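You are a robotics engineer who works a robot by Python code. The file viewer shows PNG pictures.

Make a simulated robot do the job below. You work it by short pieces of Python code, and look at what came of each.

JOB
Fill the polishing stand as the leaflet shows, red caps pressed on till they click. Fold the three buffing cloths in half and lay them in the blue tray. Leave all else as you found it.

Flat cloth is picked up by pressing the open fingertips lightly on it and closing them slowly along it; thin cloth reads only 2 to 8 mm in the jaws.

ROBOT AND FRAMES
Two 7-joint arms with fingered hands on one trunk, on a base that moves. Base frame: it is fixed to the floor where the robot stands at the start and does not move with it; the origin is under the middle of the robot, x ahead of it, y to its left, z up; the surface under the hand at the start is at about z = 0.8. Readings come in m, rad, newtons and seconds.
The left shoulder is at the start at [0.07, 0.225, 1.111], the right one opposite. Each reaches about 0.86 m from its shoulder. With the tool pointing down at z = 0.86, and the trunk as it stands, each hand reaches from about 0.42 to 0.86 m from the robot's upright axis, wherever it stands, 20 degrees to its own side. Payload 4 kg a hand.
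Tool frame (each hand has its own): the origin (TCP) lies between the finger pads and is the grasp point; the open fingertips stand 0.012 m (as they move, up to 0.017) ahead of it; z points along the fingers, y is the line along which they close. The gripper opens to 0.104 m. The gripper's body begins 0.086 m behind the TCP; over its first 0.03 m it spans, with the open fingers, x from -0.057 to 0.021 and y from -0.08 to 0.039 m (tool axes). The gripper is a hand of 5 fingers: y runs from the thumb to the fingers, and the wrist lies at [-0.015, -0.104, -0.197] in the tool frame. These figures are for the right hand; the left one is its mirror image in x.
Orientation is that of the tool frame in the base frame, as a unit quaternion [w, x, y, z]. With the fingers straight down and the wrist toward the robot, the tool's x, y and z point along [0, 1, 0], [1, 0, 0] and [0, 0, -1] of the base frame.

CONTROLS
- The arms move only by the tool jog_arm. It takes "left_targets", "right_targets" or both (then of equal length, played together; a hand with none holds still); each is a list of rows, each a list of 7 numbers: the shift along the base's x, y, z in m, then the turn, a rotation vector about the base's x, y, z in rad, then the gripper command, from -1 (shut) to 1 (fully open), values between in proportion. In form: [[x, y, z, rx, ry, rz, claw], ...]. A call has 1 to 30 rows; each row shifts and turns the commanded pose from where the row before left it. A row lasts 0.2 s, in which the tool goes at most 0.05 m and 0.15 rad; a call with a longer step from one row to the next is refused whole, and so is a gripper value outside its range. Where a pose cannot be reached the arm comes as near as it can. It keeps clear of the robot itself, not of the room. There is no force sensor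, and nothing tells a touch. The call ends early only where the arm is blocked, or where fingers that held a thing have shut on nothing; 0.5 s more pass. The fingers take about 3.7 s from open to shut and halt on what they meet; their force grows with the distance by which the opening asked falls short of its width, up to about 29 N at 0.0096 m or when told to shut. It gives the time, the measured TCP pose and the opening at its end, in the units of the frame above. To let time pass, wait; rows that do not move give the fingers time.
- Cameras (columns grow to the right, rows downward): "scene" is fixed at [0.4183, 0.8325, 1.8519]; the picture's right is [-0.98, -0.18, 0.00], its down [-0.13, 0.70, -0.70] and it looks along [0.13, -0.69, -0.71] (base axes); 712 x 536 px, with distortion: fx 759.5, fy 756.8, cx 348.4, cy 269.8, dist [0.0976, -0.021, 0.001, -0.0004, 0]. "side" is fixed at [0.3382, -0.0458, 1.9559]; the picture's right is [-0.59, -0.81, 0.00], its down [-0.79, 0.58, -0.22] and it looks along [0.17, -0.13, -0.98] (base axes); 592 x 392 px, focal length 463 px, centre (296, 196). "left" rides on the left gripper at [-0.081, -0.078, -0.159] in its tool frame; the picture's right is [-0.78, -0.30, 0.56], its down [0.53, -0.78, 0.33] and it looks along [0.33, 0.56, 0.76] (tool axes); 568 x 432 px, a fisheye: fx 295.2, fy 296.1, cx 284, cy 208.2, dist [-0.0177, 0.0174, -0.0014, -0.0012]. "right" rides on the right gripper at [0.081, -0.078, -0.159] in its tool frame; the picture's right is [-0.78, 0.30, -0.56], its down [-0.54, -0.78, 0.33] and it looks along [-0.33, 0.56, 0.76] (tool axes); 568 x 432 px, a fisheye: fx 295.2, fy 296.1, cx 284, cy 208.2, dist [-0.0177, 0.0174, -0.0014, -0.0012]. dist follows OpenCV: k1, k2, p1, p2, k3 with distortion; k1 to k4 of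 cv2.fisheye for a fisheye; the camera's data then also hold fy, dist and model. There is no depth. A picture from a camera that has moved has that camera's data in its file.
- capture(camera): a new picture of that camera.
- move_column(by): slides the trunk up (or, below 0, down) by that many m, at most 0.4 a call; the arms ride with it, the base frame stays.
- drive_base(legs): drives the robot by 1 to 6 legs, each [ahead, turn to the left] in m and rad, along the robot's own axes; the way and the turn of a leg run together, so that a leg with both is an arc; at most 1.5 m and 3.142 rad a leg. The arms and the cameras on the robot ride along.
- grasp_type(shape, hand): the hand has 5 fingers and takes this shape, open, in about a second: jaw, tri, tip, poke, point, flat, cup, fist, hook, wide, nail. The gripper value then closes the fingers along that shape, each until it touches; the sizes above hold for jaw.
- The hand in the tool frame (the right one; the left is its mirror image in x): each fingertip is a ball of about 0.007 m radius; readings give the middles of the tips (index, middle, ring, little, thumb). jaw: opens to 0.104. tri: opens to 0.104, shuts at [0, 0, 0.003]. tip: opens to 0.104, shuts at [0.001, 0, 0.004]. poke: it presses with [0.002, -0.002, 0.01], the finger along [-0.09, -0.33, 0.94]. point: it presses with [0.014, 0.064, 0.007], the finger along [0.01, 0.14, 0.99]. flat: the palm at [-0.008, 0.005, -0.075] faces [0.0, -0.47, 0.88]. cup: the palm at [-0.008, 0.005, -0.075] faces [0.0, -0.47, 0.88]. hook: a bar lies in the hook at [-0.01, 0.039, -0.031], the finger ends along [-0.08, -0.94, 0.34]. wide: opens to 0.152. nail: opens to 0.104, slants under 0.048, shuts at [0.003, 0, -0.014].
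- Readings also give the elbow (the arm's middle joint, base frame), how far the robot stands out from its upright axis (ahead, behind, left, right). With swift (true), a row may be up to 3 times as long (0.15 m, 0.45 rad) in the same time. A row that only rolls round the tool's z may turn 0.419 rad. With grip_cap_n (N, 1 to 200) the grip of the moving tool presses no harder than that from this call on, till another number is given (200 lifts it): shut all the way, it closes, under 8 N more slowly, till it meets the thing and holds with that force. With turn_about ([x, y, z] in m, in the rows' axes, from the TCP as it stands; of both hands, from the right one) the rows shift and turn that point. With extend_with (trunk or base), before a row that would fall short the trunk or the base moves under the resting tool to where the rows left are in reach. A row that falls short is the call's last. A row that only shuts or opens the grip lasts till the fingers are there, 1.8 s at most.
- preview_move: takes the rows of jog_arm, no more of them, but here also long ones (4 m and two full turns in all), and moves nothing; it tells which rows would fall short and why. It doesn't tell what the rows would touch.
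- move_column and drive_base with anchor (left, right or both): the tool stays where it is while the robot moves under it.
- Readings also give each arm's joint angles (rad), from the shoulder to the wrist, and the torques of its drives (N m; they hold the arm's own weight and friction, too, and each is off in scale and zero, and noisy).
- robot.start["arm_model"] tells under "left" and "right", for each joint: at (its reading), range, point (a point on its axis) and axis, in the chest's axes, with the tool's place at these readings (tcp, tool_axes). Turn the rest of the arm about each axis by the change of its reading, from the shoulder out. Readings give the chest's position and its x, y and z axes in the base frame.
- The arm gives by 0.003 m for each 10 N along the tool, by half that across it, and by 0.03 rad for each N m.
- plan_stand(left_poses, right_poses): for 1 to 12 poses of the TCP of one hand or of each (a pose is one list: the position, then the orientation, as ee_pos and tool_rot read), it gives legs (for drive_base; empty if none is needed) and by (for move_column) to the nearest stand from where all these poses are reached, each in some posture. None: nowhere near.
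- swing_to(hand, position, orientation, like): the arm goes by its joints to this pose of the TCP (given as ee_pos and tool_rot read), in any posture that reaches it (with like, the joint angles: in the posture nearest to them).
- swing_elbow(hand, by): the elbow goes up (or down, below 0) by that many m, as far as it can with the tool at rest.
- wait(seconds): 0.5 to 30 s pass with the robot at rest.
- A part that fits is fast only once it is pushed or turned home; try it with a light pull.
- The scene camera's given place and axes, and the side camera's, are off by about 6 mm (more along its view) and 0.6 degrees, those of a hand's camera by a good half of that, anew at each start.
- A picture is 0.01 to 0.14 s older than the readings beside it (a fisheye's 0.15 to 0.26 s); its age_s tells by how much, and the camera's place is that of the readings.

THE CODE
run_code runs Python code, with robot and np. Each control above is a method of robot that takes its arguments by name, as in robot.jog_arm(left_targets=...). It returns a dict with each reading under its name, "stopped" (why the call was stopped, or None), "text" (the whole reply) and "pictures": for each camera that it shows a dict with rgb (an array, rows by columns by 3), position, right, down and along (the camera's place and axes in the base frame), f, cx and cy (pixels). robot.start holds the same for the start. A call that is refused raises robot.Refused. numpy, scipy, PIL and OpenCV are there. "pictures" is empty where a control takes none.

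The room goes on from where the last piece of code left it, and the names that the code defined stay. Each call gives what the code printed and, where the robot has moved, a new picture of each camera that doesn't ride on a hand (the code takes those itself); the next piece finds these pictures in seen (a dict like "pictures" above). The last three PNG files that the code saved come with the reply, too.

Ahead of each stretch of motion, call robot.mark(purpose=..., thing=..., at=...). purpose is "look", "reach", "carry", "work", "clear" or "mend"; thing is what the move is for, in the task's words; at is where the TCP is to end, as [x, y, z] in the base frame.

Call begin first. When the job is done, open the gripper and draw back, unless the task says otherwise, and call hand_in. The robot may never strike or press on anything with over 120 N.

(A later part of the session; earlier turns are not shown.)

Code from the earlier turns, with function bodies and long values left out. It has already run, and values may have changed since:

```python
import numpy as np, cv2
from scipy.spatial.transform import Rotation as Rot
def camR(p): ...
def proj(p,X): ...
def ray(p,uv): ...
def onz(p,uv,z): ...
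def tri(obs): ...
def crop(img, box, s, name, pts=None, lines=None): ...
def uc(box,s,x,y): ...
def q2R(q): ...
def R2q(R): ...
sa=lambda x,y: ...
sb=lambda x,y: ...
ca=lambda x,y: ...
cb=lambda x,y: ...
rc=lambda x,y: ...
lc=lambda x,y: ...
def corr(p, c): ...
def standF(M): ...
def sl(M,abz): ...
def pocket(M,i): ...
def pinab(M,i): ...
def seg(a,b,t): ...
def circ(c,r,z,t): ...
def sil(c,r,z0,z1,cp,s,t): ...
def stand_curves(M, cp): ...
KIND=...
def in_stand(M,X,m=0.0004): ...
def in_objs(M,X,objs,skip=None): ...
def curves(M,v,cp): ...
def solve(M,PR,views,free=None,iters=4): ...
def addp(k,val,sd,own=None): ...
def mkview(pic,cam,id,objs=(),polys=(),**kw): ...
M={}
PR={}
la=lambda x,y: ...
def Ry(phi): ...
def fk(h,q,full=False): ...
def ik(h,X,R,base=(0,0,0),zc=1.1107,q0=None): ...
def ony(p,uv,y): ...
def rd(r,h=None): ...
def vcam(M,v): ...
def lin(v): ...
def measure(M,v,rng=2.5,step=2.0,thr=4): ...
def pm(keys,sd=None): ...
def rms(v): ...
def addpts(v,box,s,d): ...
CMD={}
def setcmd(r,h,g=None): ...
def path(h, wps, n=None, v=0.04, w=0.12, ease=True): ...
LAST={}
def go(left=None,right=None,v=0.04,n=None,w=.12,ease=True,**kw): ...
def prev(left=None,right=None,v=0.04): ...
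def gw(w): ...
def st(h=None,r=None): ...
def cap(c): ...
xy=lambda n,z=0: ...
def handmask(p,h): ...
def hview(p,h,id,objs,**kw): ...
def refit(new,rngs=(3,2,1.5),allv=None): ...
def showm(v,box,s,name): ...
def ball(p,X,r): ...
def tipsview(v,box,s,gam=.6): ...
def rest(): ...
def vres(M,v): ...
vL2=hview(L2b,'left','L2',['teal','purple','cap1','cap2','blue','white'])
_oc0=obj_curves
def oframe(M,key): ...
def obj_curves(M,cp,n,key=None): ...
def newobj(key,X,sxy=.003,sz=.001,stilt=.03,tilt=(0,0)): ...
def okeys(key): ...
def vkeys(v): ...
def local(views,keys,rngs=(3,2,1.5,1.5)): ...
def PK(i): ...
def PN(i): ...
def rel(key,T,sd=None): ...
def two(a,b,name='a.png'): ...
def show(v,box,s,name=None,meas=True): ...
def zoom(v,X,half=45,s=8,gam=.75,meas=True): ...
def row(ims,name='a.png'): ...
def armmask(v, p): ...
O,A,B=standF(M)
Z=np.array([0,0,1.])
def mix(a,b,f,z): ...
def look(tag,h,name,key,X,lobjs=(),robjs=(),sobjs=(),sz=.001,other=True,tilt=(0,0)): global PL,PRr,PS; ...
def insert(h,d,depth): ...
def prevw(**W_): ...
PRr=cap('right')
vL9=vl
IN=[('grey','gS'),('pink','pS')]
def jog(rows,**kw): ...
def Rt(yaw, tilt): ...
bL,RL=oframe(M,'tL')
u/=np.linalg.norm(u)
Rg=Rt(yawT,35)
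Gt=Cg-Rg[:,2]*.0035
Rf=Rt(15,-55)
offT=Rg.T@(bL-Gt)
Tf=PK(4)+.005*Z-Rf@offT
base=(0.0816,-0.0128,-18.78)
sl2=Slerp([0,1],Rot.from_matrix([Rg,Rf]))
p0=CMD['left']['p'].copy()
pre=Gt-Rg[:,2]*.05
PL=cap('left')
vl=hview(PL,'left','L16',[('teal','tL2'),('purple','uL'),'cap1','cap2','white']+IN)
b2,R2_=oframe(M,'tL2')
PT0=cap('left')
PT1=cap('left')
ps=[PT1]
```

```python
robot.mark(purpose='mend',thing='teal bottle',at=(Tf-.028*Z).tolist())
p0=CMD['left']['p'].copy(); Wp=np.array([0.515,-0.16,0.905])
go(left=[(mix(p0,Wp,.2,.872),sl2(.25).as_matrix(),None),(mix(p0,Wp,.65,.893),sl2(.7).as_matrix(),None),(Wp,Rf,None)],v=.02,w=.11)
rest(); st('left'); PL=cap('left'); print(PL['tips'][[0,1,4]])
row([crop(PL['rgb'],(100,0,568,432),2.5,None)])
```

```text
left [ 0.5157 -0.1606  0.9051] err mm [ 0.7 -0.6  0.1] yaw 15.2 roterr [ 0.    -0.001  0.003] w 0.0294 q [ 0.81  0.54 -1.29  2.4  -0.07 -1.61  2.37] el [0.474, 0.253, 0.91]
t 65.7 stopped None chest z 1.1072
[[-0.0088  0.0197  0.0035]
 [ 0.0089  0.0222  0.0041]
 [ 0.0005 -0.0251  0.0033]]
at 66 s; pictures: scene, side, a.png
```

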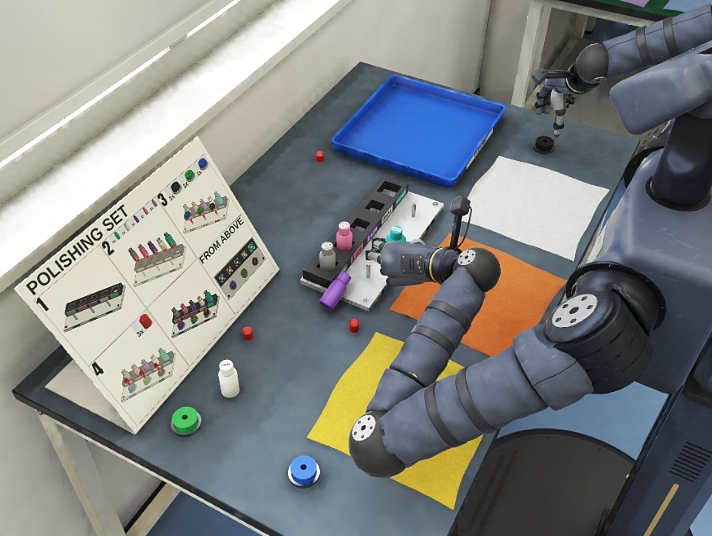

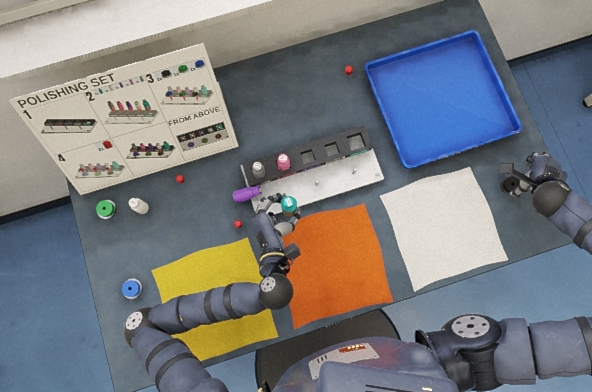

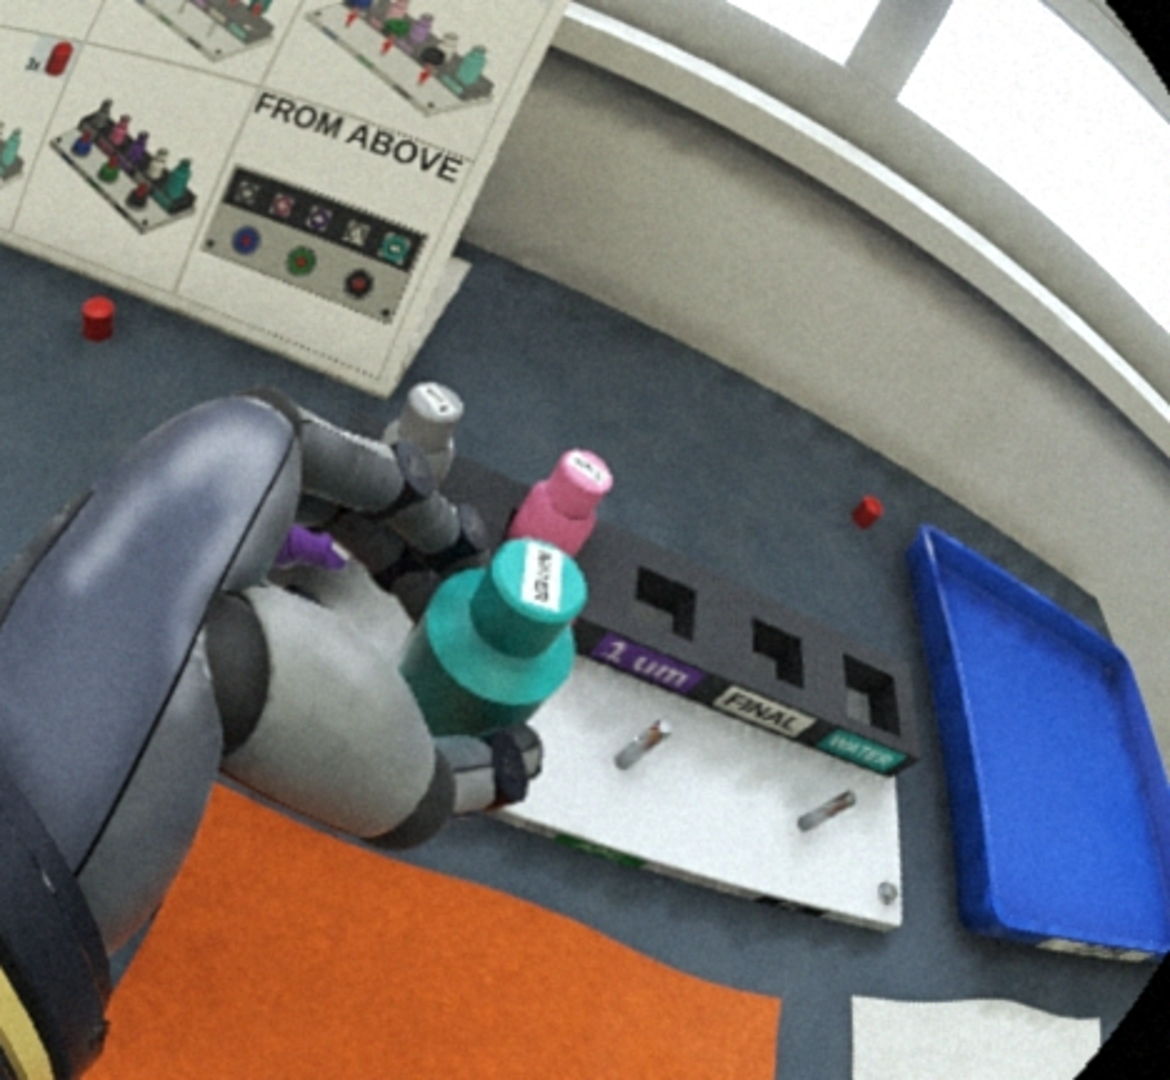

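```python
src10=r'''
_oc00=_oc0
def _oc0(M,cp,n,key=None):
    C=_oc00(M,cp,n,key); key=key or n; k=KIND[n]
    if k in('sb','tb'):
        c=(M[key+'x'],M[key+'y']); z0=M['zt']+M.get(key+'z',0); an=np.arctan2(cp[1]-c[1],cp[0]-c[0])
        if k=='tb': C[f'{key}.sh']=(lambda t: circ(c,M[k+'r'],z0+M[k+'h'],t+an),(-1.9,1.9))
        for s in (-1,1): C[f'{key}.c{s}']=(lambda t,s=s: sil(c,M[k+'cr'],z0+M[k+'H']-.013,z0+M[k+'H'],cp,s,t),(.1,.9))
    return C
'''
open('lib10.py','w').write(src10); exec(src10)
M['tbh']=.066; PR['tbh']=(.066,.002)
Vt=[vL2,vL9,vl]
for v in Vt: measure(M,v,2)
sd=solve(M,PR,Vt,free=['tbh']); pm(['tbh'],sd)
Tf=PK(4)+.007*Z-Rf@offT
pr=CMD['right']['p'].copy(); Wr=np.array([0.495,-0.575,0.875])
p0=CMD['left']['p'].copy()
go(left=[(mix(p0,Tf,.8,.909),None,None),(Tf,None,None)],right=[(mix(pr,Wr,.5,.89),None if False else Ry(-30),None),(Wr,Ry(10),gw(.05))],v=.022,w=.12)
vs=look('17','left','teal','t17',Rf@offT,lobjs=['cap3']+IN,robjs=['cap3']+IN,sobjs=IN,sz=.002); st('right')
PD=cap('side'); vd=mkview(PD,'side','D17',[('teal','t17')]+IN); armmask(vd,PL); armmask(vd,PRr); vs.append(vd)
sd=local(vs,['t17'],rngs=(4,3,2,1.5)); d=rel('t17',PK(4),sd)
row([zoom(vs[0],PK(4)+.05*Z,70,5),zoom(vs[1],PK(4)+.04*Z,50,7),zoom(vs[2],PK(4)+.04*Z,40,6)])
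```

```text
tbh=0.0660(0.1)
left [ 0.5584 -0.404   0.8934] err mm [ 0.2 -1.2  0.2] yaw 15.2 roterr [ 0.    -0.001  0.003] w 0.0294 q [ 1.12 -0.09 -1.44  1.49  0.04 -1.38  2.51] el [0.483, 0.034, 0.966]
t 69.9 stopped None chest z 1.1077
right [ 0.4953 -0.5746  0.8751] err mm [0.3 0.4 0.1] yaw 9.9 roterr [ 0.     0.    -0.002] w 0.0497 q [ 0.73  1.09 -0.51  1.57  1.37 -1.21 -0.28] el [0.097, -0.56, 0.999]
t 69.9 stopped None chest z 1.1077
t17 base [ 0.5565 -0.4045  0.8447] minus target: a -1.58 b -1.39 z 7.43 mm axis a,b deg [-0.   0.6] sd [np.float64(0.19), np.float64(0.16), np.float64(0.17), np.float64(2.79), np.float64(2.55)]
at 70 s; pictures: scene, side, a.png
```

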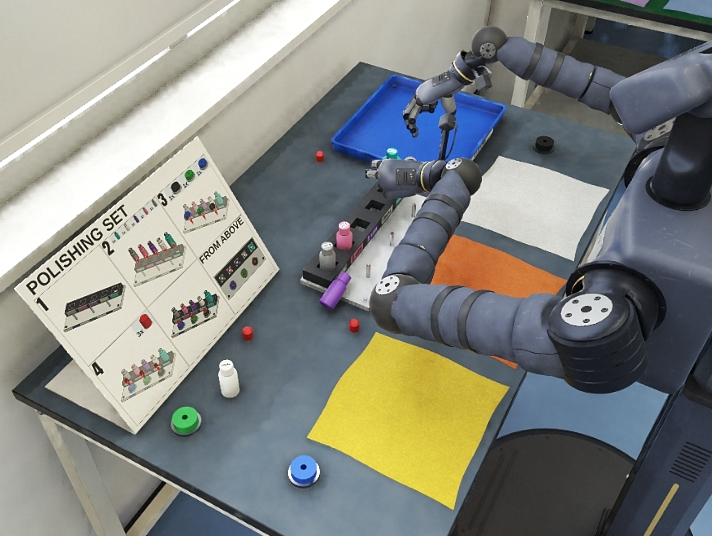

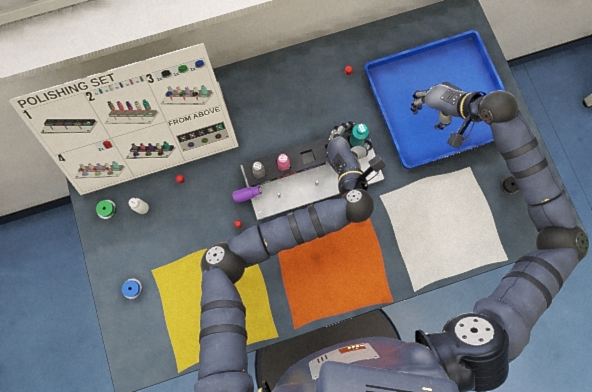

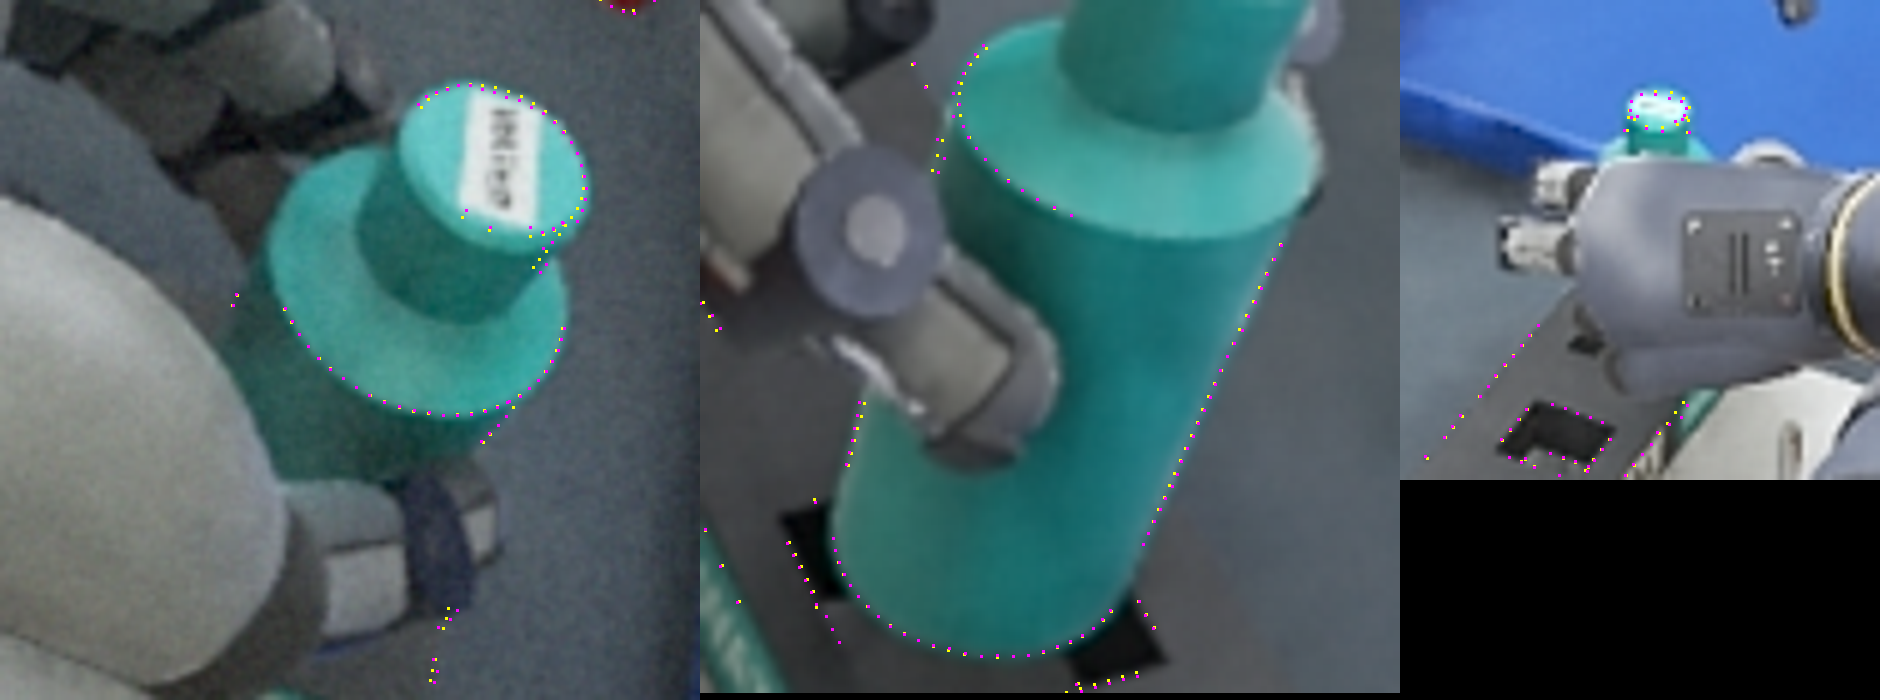

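```python
def near(h,d,zleft=.0025):
    p0=CMD[h]['p'].copy(); go(**{h:[(p0-d*[1,1,0]-(d[2]-zleft)*Z,None,None)]},v=.003)
off=oframe(M,'t17')[0]-PL['tcp']
near('left',d)
vs=look('18','left','teal','t18',off,lobjs=['cap3']+IN,robjs=['cap3']+IN,sobjs=IN,sz=.001)
sd=local(vs,['t18']); d=rel('t18',PK(4),sd)
if np.linalg.norm(d[:2])<.0012:
    insert('left',d,.0228)
    vs=look('19','left','teal','t19',off,lobjs=['cap3']+IN,robjs=['cap3']+IN,sobjs=IN,sz=.003)
    sd=local(vs,['t19']); d=rel('t19',PK(4),sd)
row([zoom(vs[0],PK(4)+.04*Z,70,5),zoom(vs[1],PK(4)+.02*Z,50,7)])
```

```text
left [ 0.5605 -0.4034  0.8883] err mm [ 0.3 -1.4 -0. ] yaw 15.2 roterr [ 0.    -0.001  0.003] w 0.0292 q [ 1.16 -0.09 -1.5   1.48  0.08 -1.37  2.56] el [0.489, 0.035, 0.978]
t 71.3 stopped None chest z 1.1083
t18 base [ 0.5586 -0.4042  0.8399] minus target: a 0.28 b -0.44 z 2.63 mm axis a,b deg [0.  0.5] sd [np.float64(0.21), np.float64(0.17), np.float64(0.17), np.float64(2.94), np.float64(2.77)]
left [ 0.5604 -0.4027  0.8632] err mm [ 0.4 -1.2  0.3] yaw 15.2 roterr [ 0.    -0.001  0.003] w 0.0292 q [ 1.11 -0.08 -1.52  1.46  0.03 -1.33  2.58] el [0.483, 0.038, 0.964]
t 73.3 stopped None chest z 1.1083
t19 base [ 0.5591 -0.403   0.8145] minus target: a 0.45 b 0.83 z -22.72 mm axis a,b deg [-0.6  0.2] sd [np.float64(0.41), np.float64(0.25), np.float64(0.2), np.float64(3.6), np.float64(5.64)]
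at 73 s; pictures: scene, side, a.png
```

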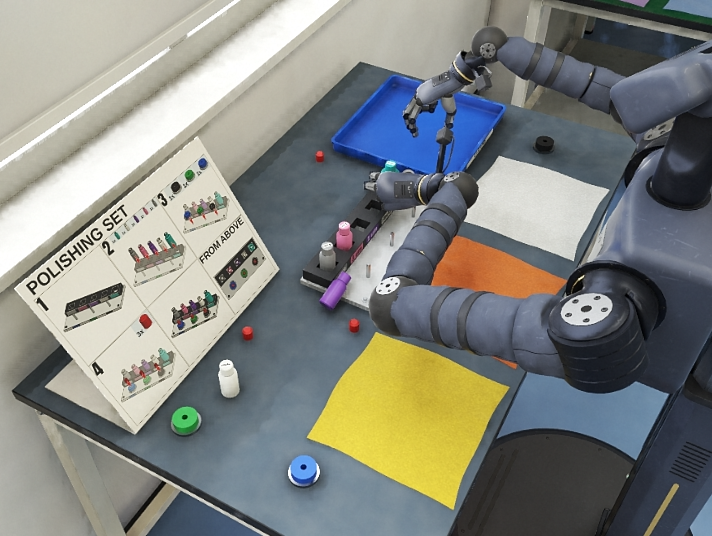

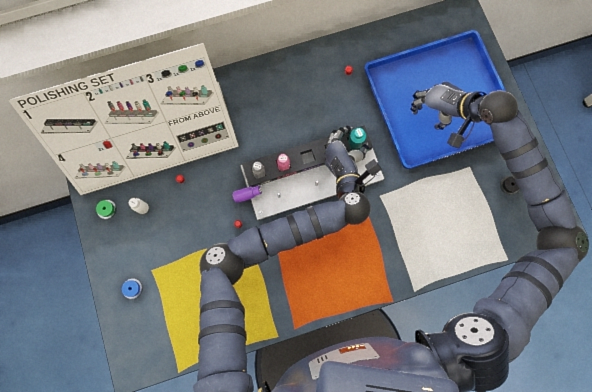

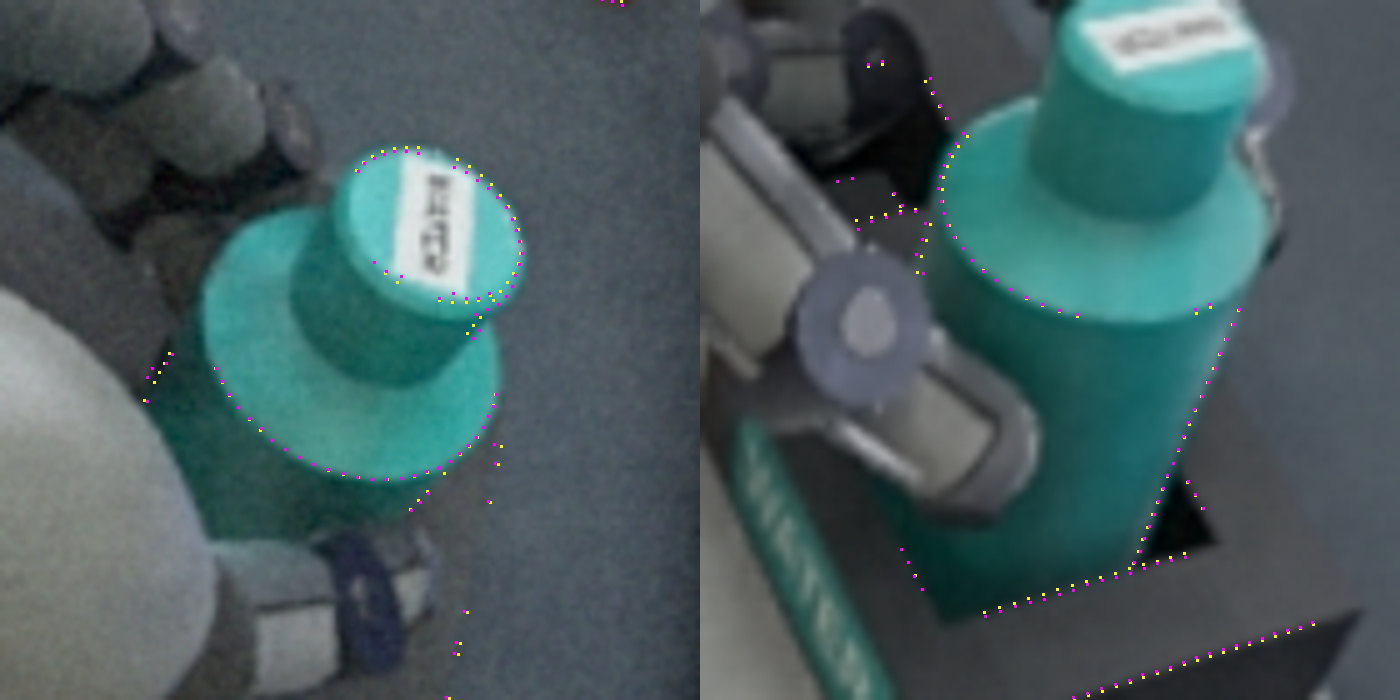

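```python
newobj('tS',PK(4)-.023*Z,sz=.002,stilt=.01); IN.append(('teal','tS'))
Rw=Rt(-15,-45); Cw=xy('white',M['zt']+.039); Gw=Cw-Rw[:,2]*.0035; pre=Gw-Rw[:,2]*.055
p0=CMD['left']['p'].copy()
W_=[(p0-Rf[:,2]*.04+.012*Z,None,None),(np.array([.515,-.27,.93]),Rt(10,-50),None),(np.array([.60,0.0,.93]),Rt(-8,-45),gw(.054)),(pre+[-.02,.005,.025],Rw,None),(pre,Rw,None)]
prevw(left=W_+[(Gw,None,None)])
q=LAST['left_joint angles']
for p_,R_,_ in W_+[(Gw,Rw,0)]:
    q,e,el=ik('left',p_,Rf if R_ is None else R_,base,q0=q); print(q.round(2),el)
```

```text
every row is in reach
left fingertips at the last pose, as now bent (base frame): [[0.763, 0.12, 0.845], [0.768, 0.132, 0.833], [0.759, 0.197, 0.87], [0.76, 0.209, 0.865], [0.721, 0.139, 0.84]]
[ 0.73 -0.12 -1.09  1.65 -0.26 -1.4   2.1 ] [0.4153 0.0524 0.8753]
[ 0.58  0.01 -0.93  2.1  -0.18 -1.62  1.78] [0.3958 0.1036 0.8408]
[ 0.29  0.98 -0.25  2.29  0.97 -1.05  1.27] [0.3766 0.4119 0.9376]
[ 0.34  1.05 -0.05  1.52  1.69 -1.1   0.25] [0.382  0.4247 0.9619]
[ 0.41  0.96 -0.08  1.41  1.63 -1.12  0.18] [0.3964 0.4018 0.9433]
[ 0.35  0.88 -0.1   1.47  1.54 -1.05  0.22] [0.3889 0.387  0.9183]
at 73 s; pictures: scene, side
```

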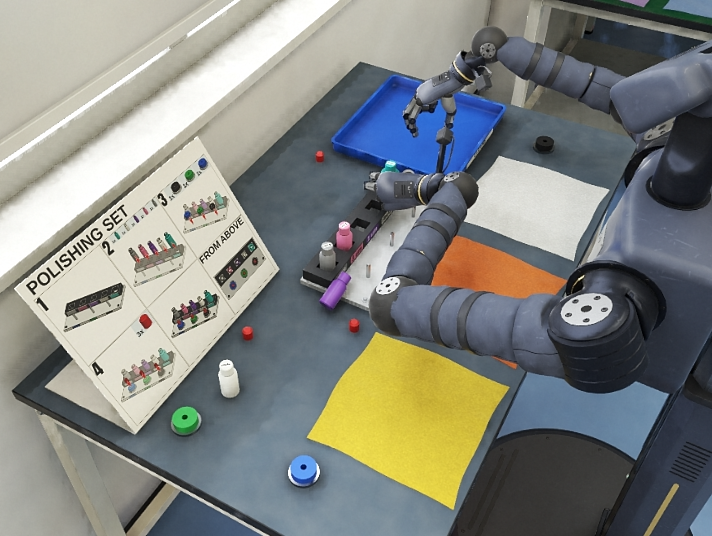

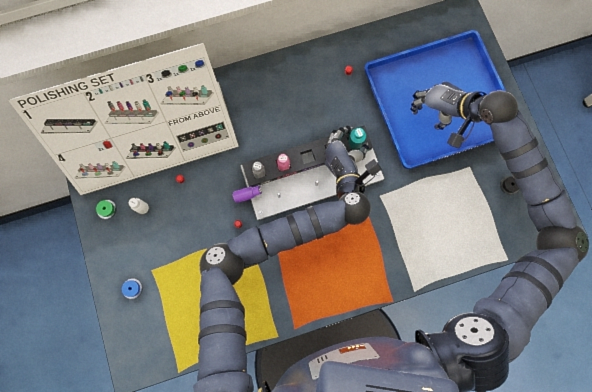

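```python
robot.mark(purpose='clear',thing='teal bottle',at=W_[0][0].tolist())
jog({'left':[[0,0,0,0,0,0,gw(.058)]]})
robot.mark(purpose='reach',thing='white bottle',at=Gw.tolist())
go(left=W_,v=.04)
rest(); st('left'); PL=cap('left'); PRr=cap('right'); PS=cap('scene'); PD=cap('side')
vl=hview(PL,'left','L20',[('white','white2'),'cap1','cap2']+IN); vr=hview(PRr,'right','R20',['cap3']+IN); armmask(vr,PL)
sd=local([vl],['white2']); rel('white2',xy('white',M['zt']))
sd=local([vr,vl],['tS']); rel('tS',PK(4))
row([show(vl,(150,0,450,400),2.5),show(vr,(0,0,300,300),3)])
```

```text
left [0.7565 0.1717 0.8804] err mm [ 0.1 -0.6 -0.2] yaw -15.0 roterr [ 0.002 -0.003  0.   ] w 0.054 q [ 1.23  1.33 -1.45  1.42  2.38 -0.66 -0.08] el [0.409, 0.447, 1.077]
t 80.3 stopped None chest z 1.1075
white2 base [0.7455 0.1321 0.8003] minus target: a -0.09 b -0.21 z 0.04 mm axis a,b deg [-0. -0.] sd 
tS base [ 0.5575 -0.4038  0.8148] minus target: a -0.90 b -0.40 z -22.44 mm axis a,b deg [0.5 0.7] sd
at 80 s; pictures: scene, side, a.png
```

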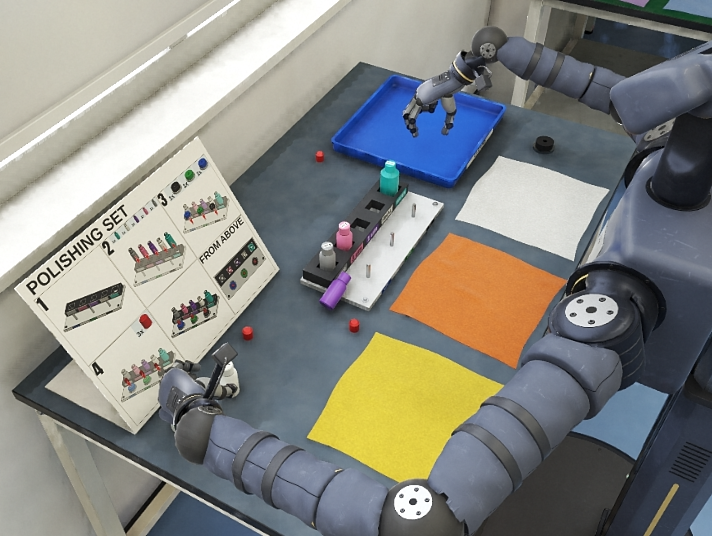

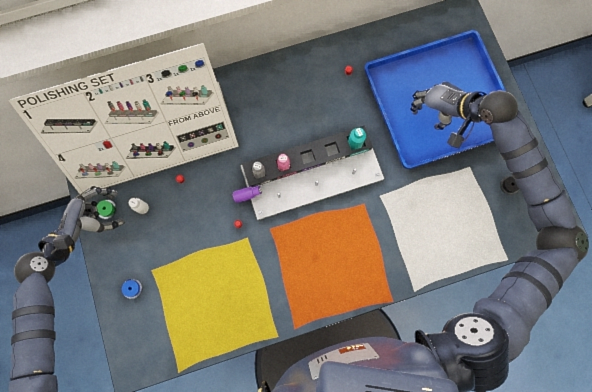

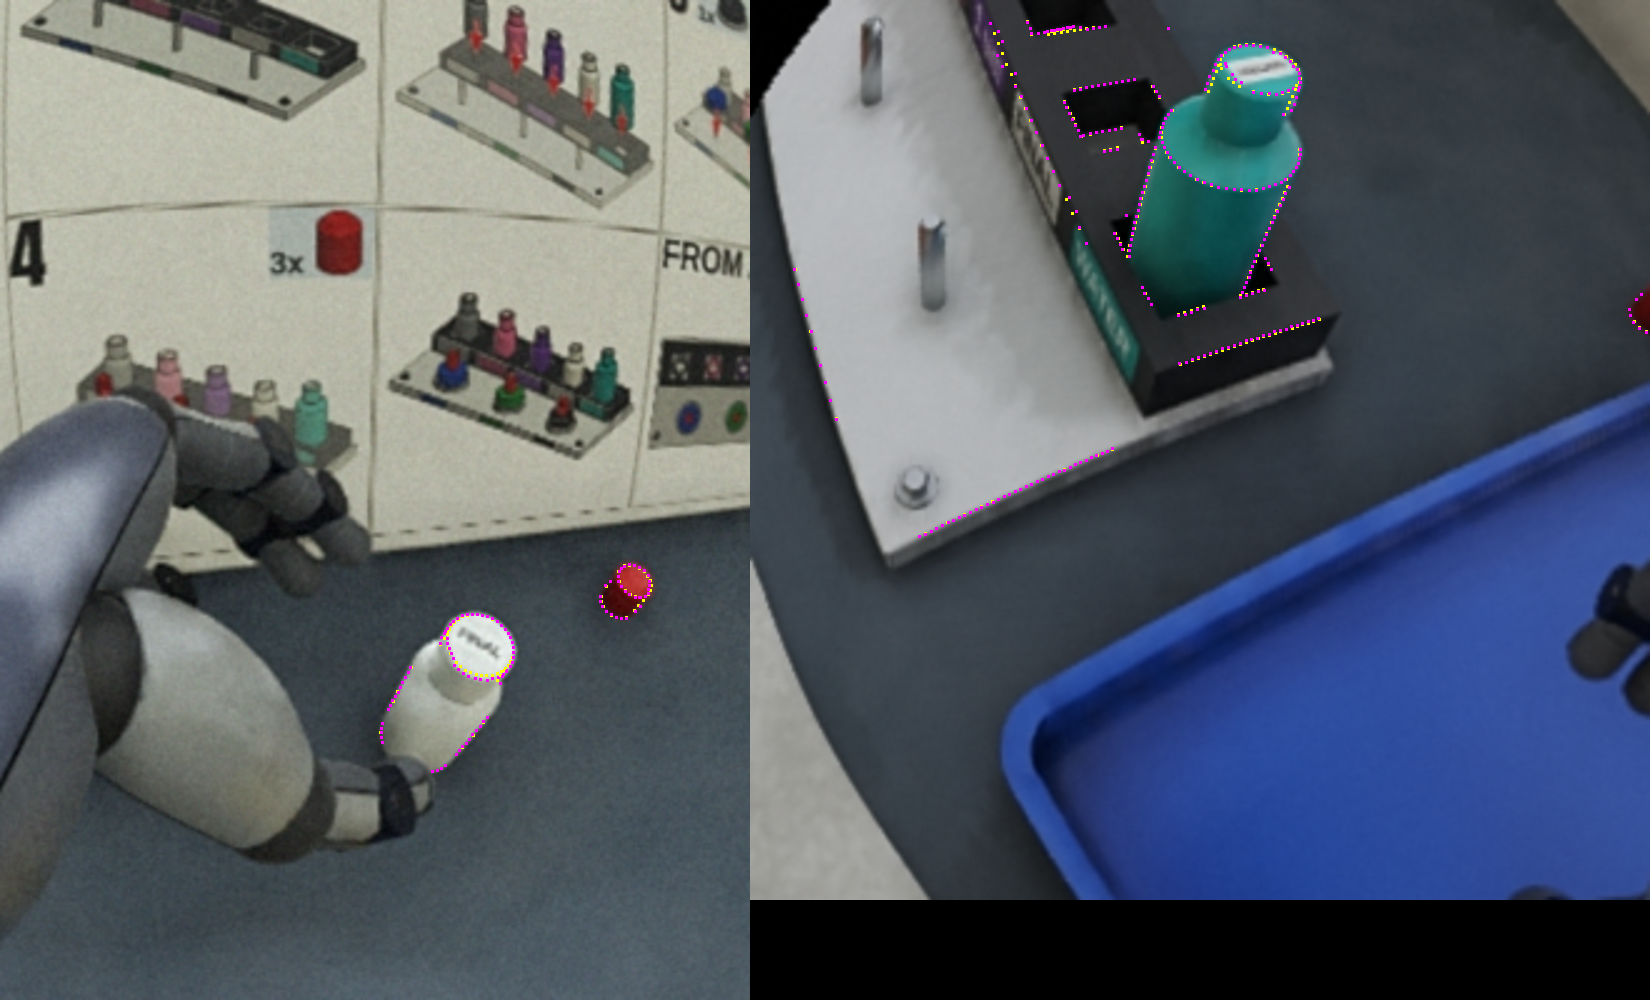

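```python
hw_=np.array([np.cos(np.radians(-105)),np.sin(np.radians(-105)),0])
Gw=xy('white',M['zt']+.039)+hw_*.001-Rw[:,2]*.0035
go(left=[(Gw,None,gw(.048))],v=.018)
jog({'left':[[0,0,0,0,0,0,-1]]},grip_cap_n=15)
vs=look('21','left','white','w21',xy('white',M['zt'])-Gw,lobjs=['cap1','cap2']+IN,other=False,sz=.0003); print(PL['tips'][[0,1,4]])
M['w21z']=0; PR['w21z']=(0,.0003)
sd=local(vs[:1],['w21']); rel('w21',xy('white',M['zt']),sd); offW=PL['R'].T@(oframe(M,'w21')[0]-PL['tcp']); print(offW); a=zoom(vs[0],Gw,60,6)
Rwf=Rt(10,-45); Tw=PK(3)+.006*Z-Rwf@offW
robot.mark(purpose='carry',thing='white bottle',at=(Tw-.029*Z).tolist())
p0=CMD['left']['p'].copy()
go(left=[(p0+[-.003,-.002,.012],None,None),(np.array([.62,.05,.868]),Rt(-5,-45),None),(np.array([.535,-.10,.899]),Rt(8,-45),None),(np.array([.545,-.28,.899]),Rwf,None),(Tw+[-.002,.003,.01],None,None),(Tw,None,None)],v=.021)
vs=look('22','left','white','w22',Rwf@offW,lobjs=['cap3']+IN,robjs=['cap3']+IN,sobjs=IN,sz=.002); print(PL['tips'][[0,1,4]])
sd=local(vs,['w22'],rngs=(4,3,2,1.5)); d=rel('w22',PK(3),sd)
row([a,zoom(vs[0],PK(3)+.04*Z,60,5),zoom(vs[1],PK(3)+.02*Z,40,7)])
```

```text
left [0.7463 0.1333 0.8417] err mm [ 0.2 -0.4 -0. ] yaw -15.0 roterr [ 0.002 -0.003  0.   ] w 0.0232 q [ 1.16  1.28 -1.47  1.48  2.35 -0.52 -0.06] el [0.419, 0.438, 1.064]
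t 83.8 stopped None chest z 1.1075
[[-0.0089  0.0179  0.0046]
 [ 0.0088  0.0191  0.0031]
 [-0.0003 -0.0198  0.0028]]
w21 base [0.7468 0.1306 0.8004] minus target: a 1.58 b -1.25 z 0.14 mm axis a,b deg [-1.9  1.2] sd [np.float64(0.64), np.float64(0.68), np.float64(0.29), np.float64(9.17), np.float64(8.3)]
[0.0274 0.0011 0.031 ]
left [ 0.5778 -0.3406  0.8842] err mm [ 0.6 -0.9 -0.4] yaw 9.9 roterr [ 0.001  0.004 -0.002] w 0.0227 q [ 1.24  0.11 -1.51  1.67  0.31 -1.37  2.39] el [0.521, 0.091, 1.002]
t 92.0 stopped None chest z 1.1083
[[-0.0092  0.0177  0.0036]
 [ 0.0093  0.018   0.0036]
 [-0.0005 -0.0194  0.0025]]
w22 base [ 0.5776 -0.3456  0.8424] minus target: a 0.06 b -3.74 z 5.11 mm axis a,b deg [-2.1  6. ] sd [np.float64(0.25), np.float64(0.2), np.float64(0.26), np.float64(4.59), np.float64(3.95)]
at 92 s; pictures: scene, side, a.png
```

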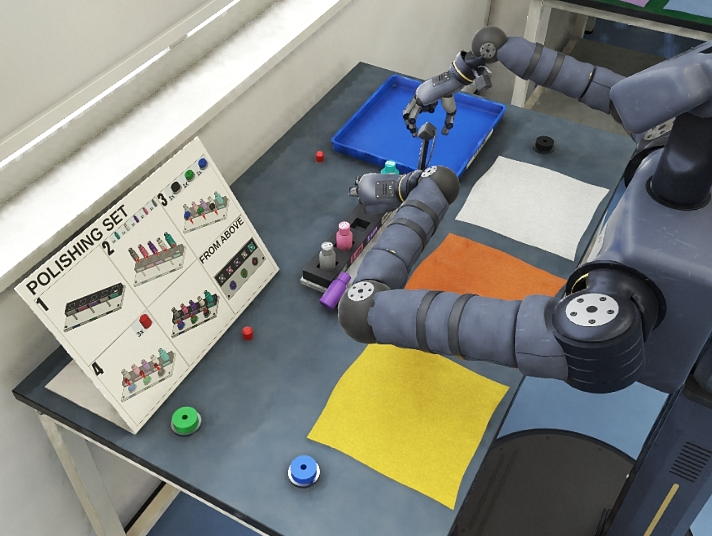

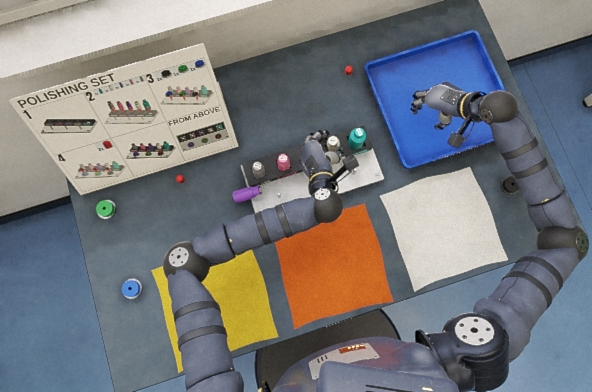

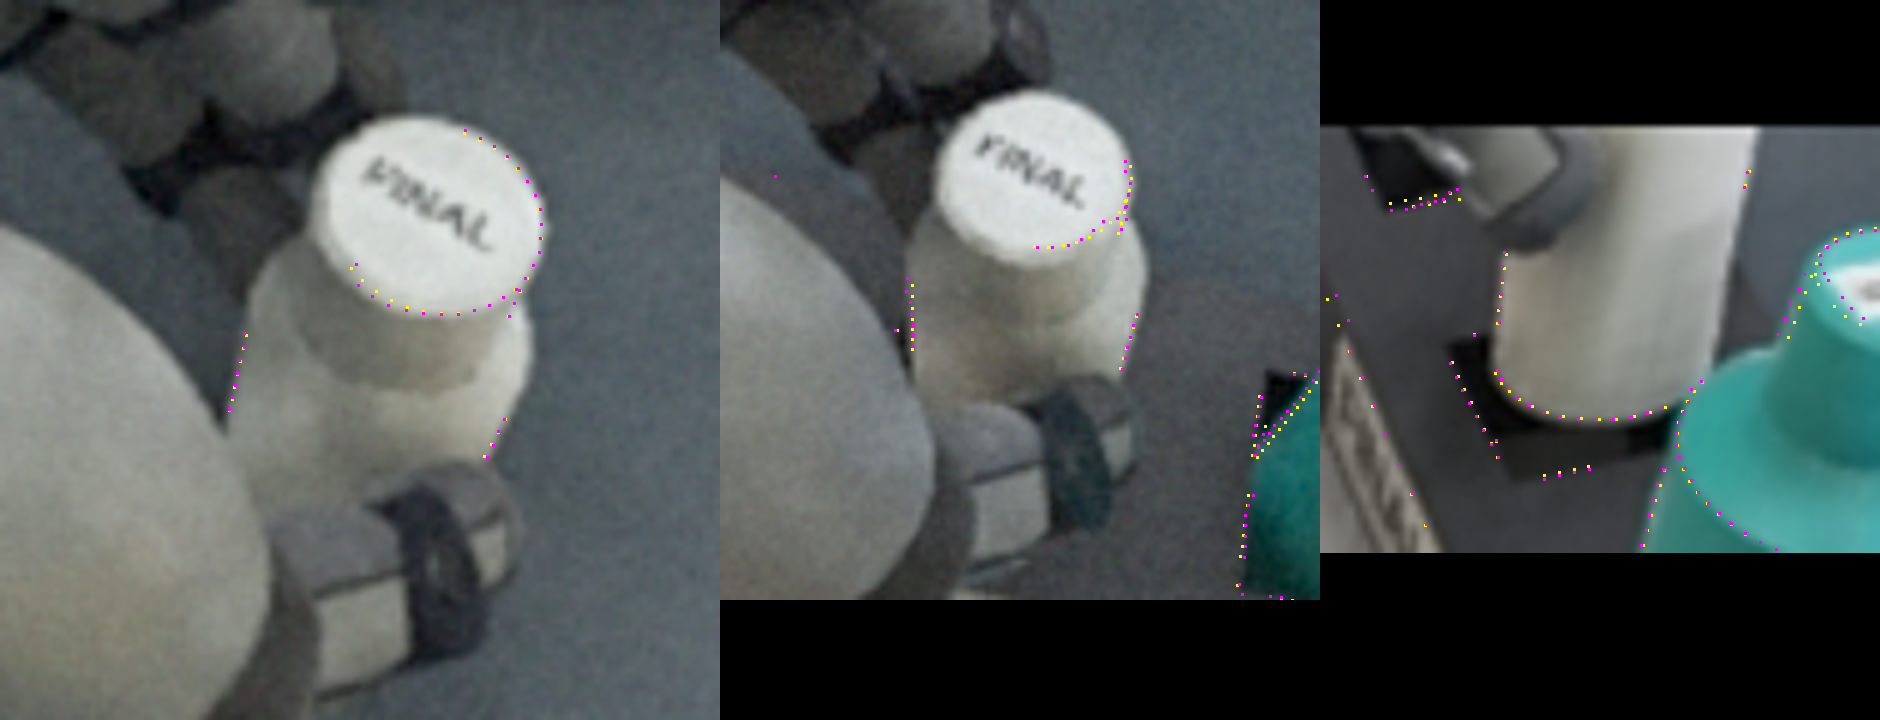

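```python
def unmask(v,X,r):
    u=proj(vcam(M,v),X)[0]; m=v['mask'].astype(np.uint8); cv2.circle(m,(int(u[0]),int(u[1])),r,0,-1); v['mask']=m>0
def capmask(v,key,H,r=25): c,R=oframe(M,key); unmask(v,c+R[:,2]*H,r)
PD=cap('side'); vd=mkview(PD,'side','D22',[('white','w22')]+IN); armmask(vd,PL); armmask(vd,PRr); capmask(vd,'w22',.072,6); capmask(vs[0],'w22',.072,27); vs.append(vd)
for k in('w22tx','w22ty'): PR[k]=(0,.2)
sd=local(vs,['w22'],rngs=(5,4,3,2,1.5)); d=rel('w22',PK(3),sd)
row([zoom(vs[0],PK(3)+.05*Z,50,7),zoom(vs[1],PK(3)+.02*Z,35,8),zoom(vd,PK(3)+.04*Z,25,12)])
```

```text
w22 base [ 0.5774 -0.3463  0.8426] minus target: a 0.09 b -4.41 z 5.41 mm axis a,b deg [-2.6  7.2] sd [np.float64(0.24), np.float64(0.17), np.float64(0.23), np.float64(3.15), np.float64(3.58)]
at 92 s; pictures: a.png
```

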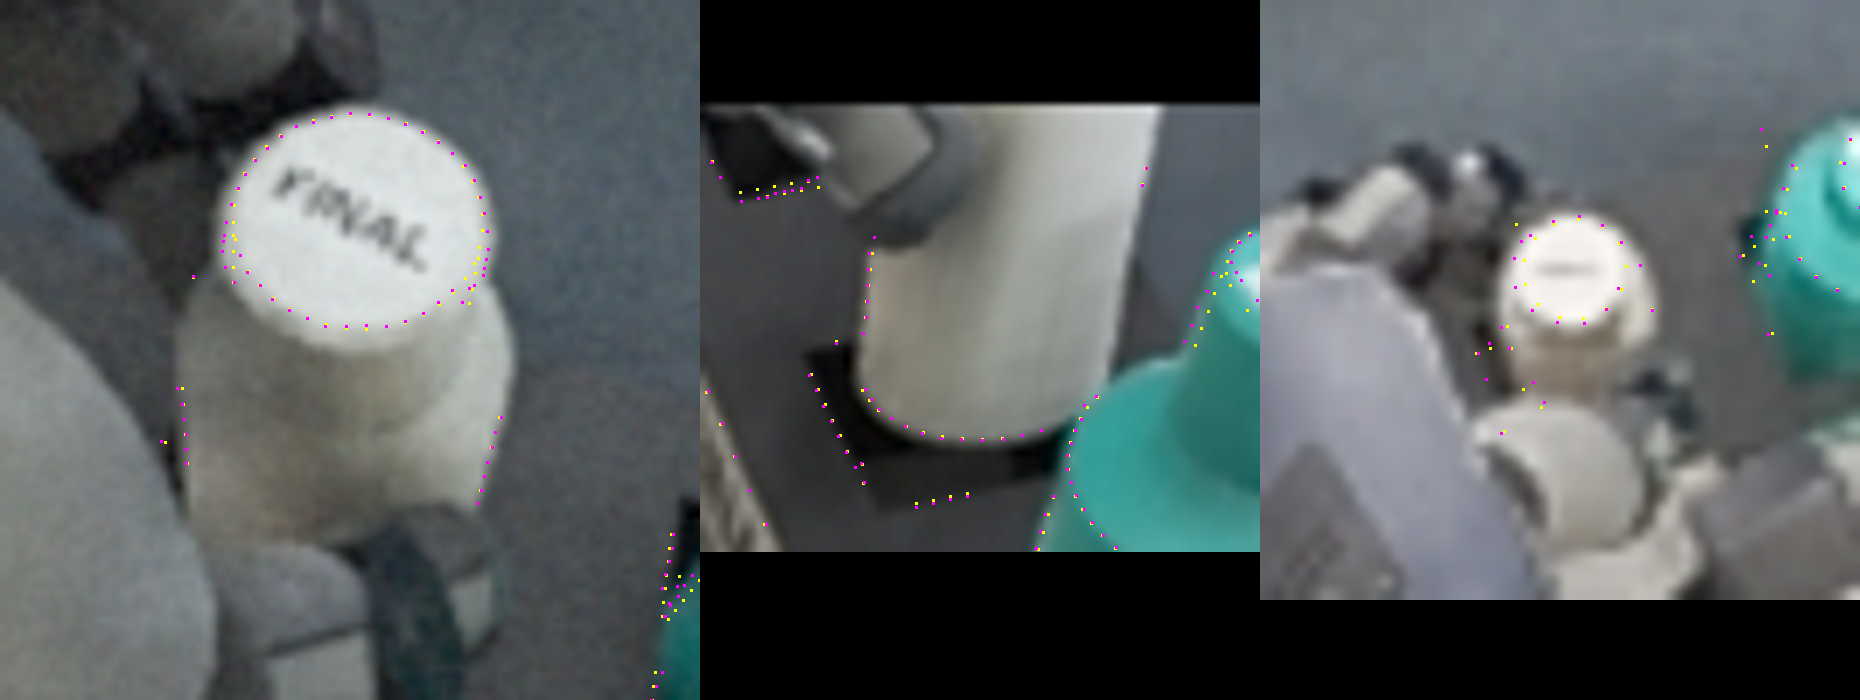

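```python
def align(h,key,T,pic,zleft=.0025,f=1.0):
    c,R=oframe(M,key); ax=np.cross(R[:,2],Z); s=np.linalg.norm(ax); dR=Rot.from_rotvec(ax/max(s,1e-9)*np.arcsin(s)*f).as_matrix()
    off=dR@(c-pic['tcp']); dp=T+zleft*Z-off-pic['tcp']
    go(**{h:[(CMD[h]['p']+dp,dR@CMD[h]['R'],None)]},v=.004,w=.06); return off
def look2(tag,name,key,off,T,sz=.001):
    global vs,PD
    vs=look(tag,'left',name,key,off,lobjs=['cap3']+IN,robjs=['cap3']+IN,sobjs=IN,sz=sz)
    PD=cap('side'); vd=mkview(PD,'side','D'+tag,[(name,key)]+IN); armmask(vd,PL); armmask(vd,PRr); capmask(vd,key,.072,6); capmask(vs[0],key,.072,27); vs.append(vd)
    for k in(key+'tx',key+'ty'): PR[k]=(0,.1)
    sd=local(vs,[key]); return rel(key,T,sd)
off=align('left','w22',PK(3),PL)
d=look2('23','white','w23',off,PK(3)); off=oframe(M,'w23')[0]-PL['tcp']
if np.linalg.norm(d[:2])<.0015:
    insert('left',d,.022)
    d=look2('24','white','w24',off,PK(3),sz=.003)
row([zoom(vs[0],PK(3)+.03*Z,60,6),zoom(vs[1],PK(3)+.01*Z,35,8)])
```

```text
left [ 0.579  -0.3418  0.8822] err mm [ 0.3 -0.7  0.2] yaw 9.9 roterr [-0.005  0.002  0.   ] w 0.0227 q [ 1.29  0.06 -1.52  1.6   0.41 -1.44  2.3 ] el [0.5211, 0.073, 1.018]
t 93.4 stopped None chest z 1.1086
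w23 base [ 0.5787 -0.3419  0.8402] minus target: a -0.10 b 0.13 z 2.95 mm axis a,b deg [-0.2  0.2] sd [np.float64(0.25), np.float64(0.17), np.float64(0.23), np.float64(3.06), np.float64(3.48)]
left [ 0.5792 -0.3415  0.8571] err mm [ 0.5 -0.3  0. ] yaw 9.9 roterr [-0.005  0.002  0.   ] w 0.0227 q [ 1.26  0.06 -1.55  1.58  0.37 -1.4   2.32] el [0.518, 0.074, 1.007]
t 95.4 stopped None chest z 1.1082
w24 base [ 0.5783 -0.3415  0.8155] minus target: a -0.59 b 0.37 z -21.72 mm axis a,b deg [-0.   0.3] sd [np.float64(0.8), np.float64(0.28), np.float64(0.55), np.float64(4.02), np.float64(10.08)]
at 95 s; pictures: scene, side, a.png
```

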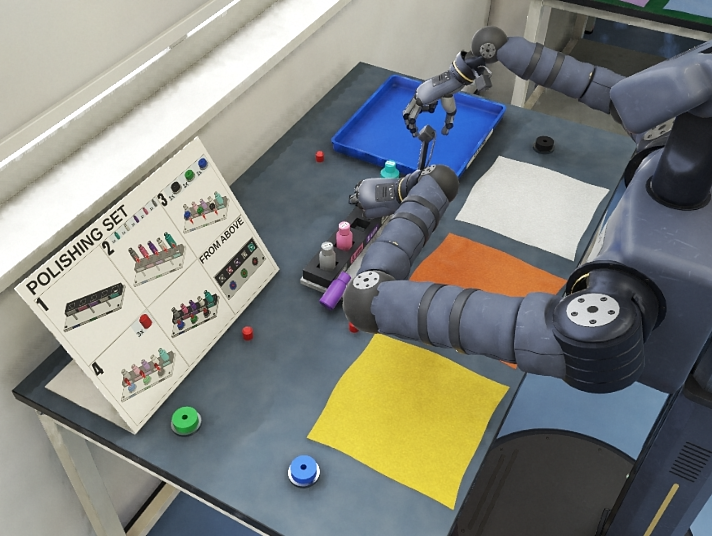

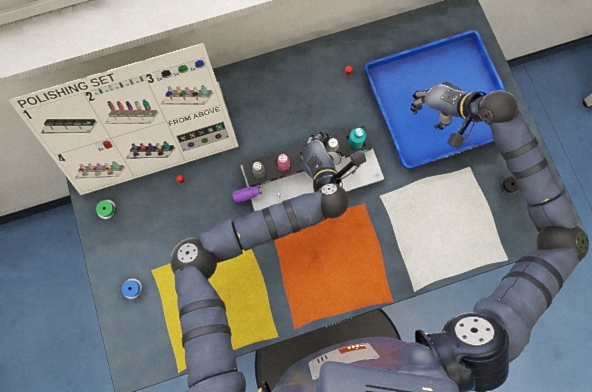

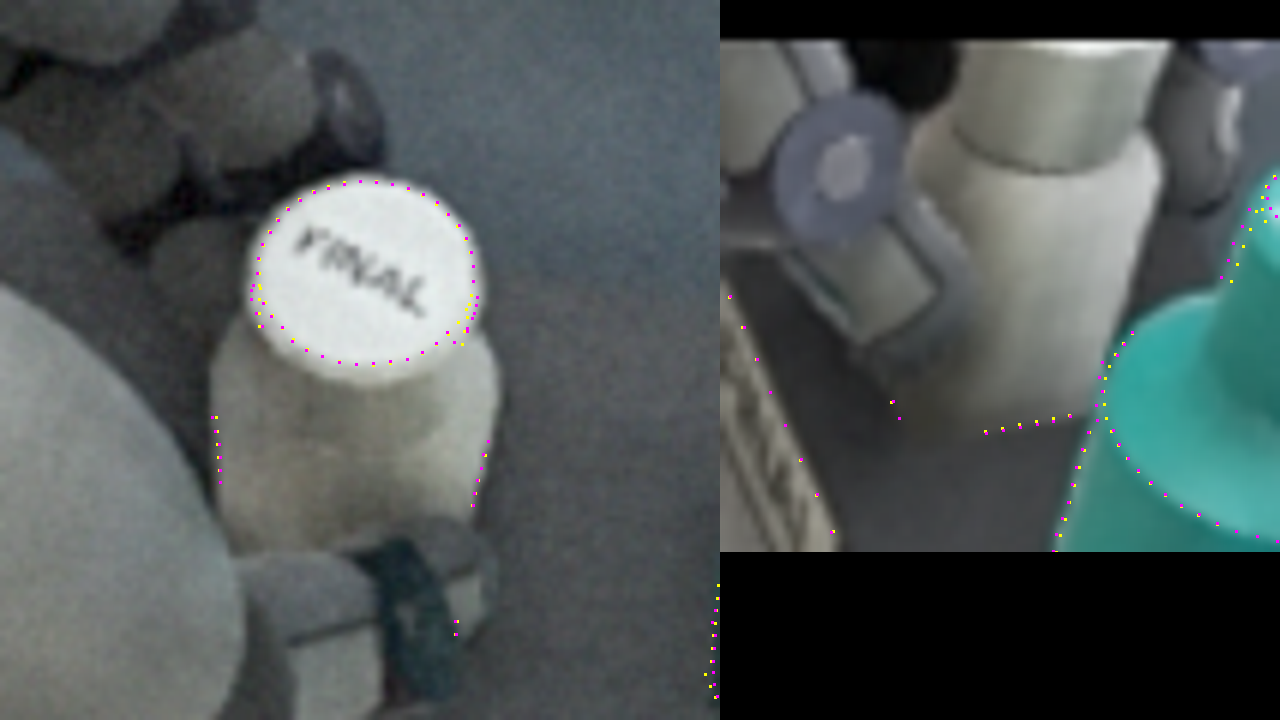

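```python
newobj('wS',PK(3)-.0225*Z,sz=.002,stilt=.01); IN.append(('white','wS'))
newobj('uL2',oframe(M,'uL')[0],sxy=.006,sz=.002,tilt=(M['uLtx'],M['uLty']),stilt=.2)
v1=mkview(cap('scene'),'scene','S25',[('purple','uL2')],stand=False); v2=mkview(cap('side'),'side','D25',[('purple','uL2')],stand=False)
sd=local([v1,v2],['uL2'],rngs=(4,3,2,1.5,1.5))
bU,RU=oframe(M,'uL2'); print(bU,RU[:,2],np.degrees(np.arcsin(RU[2,2])),[sd[k] for k in okeys('uL2')]); print('a,b',(bU-O)@A,(bU-O)@B,RU[:,2]@A,RU[:,2]@B,'lowest rim z',bU[2]-.015*np.sqrt(1-RU[2,2]**2))
row([zoom(v1,bU+RU[:,2]*.035,45,9),zoom(v2,bU+RU[:,2]*.035,30,13)])
```

```text
[ 0.6271 -0.0735  0.8123] [-0.4014 -0.8082  0.4309] 25.524580663747766 [np.float64(0.00033869917776191785), np.float64(0.0006707154572134624), np.float64(0.0007884017459733456), np.float64(0.020765171190811053), np.float64(0.009896282545974862)]
a,b -0.008684520983718979 0.20550928734161575 -0.12837735886305 -0.8932222161079254 lowest rim z 0.7987459353128346
at 95 s; pictures: a.png
```

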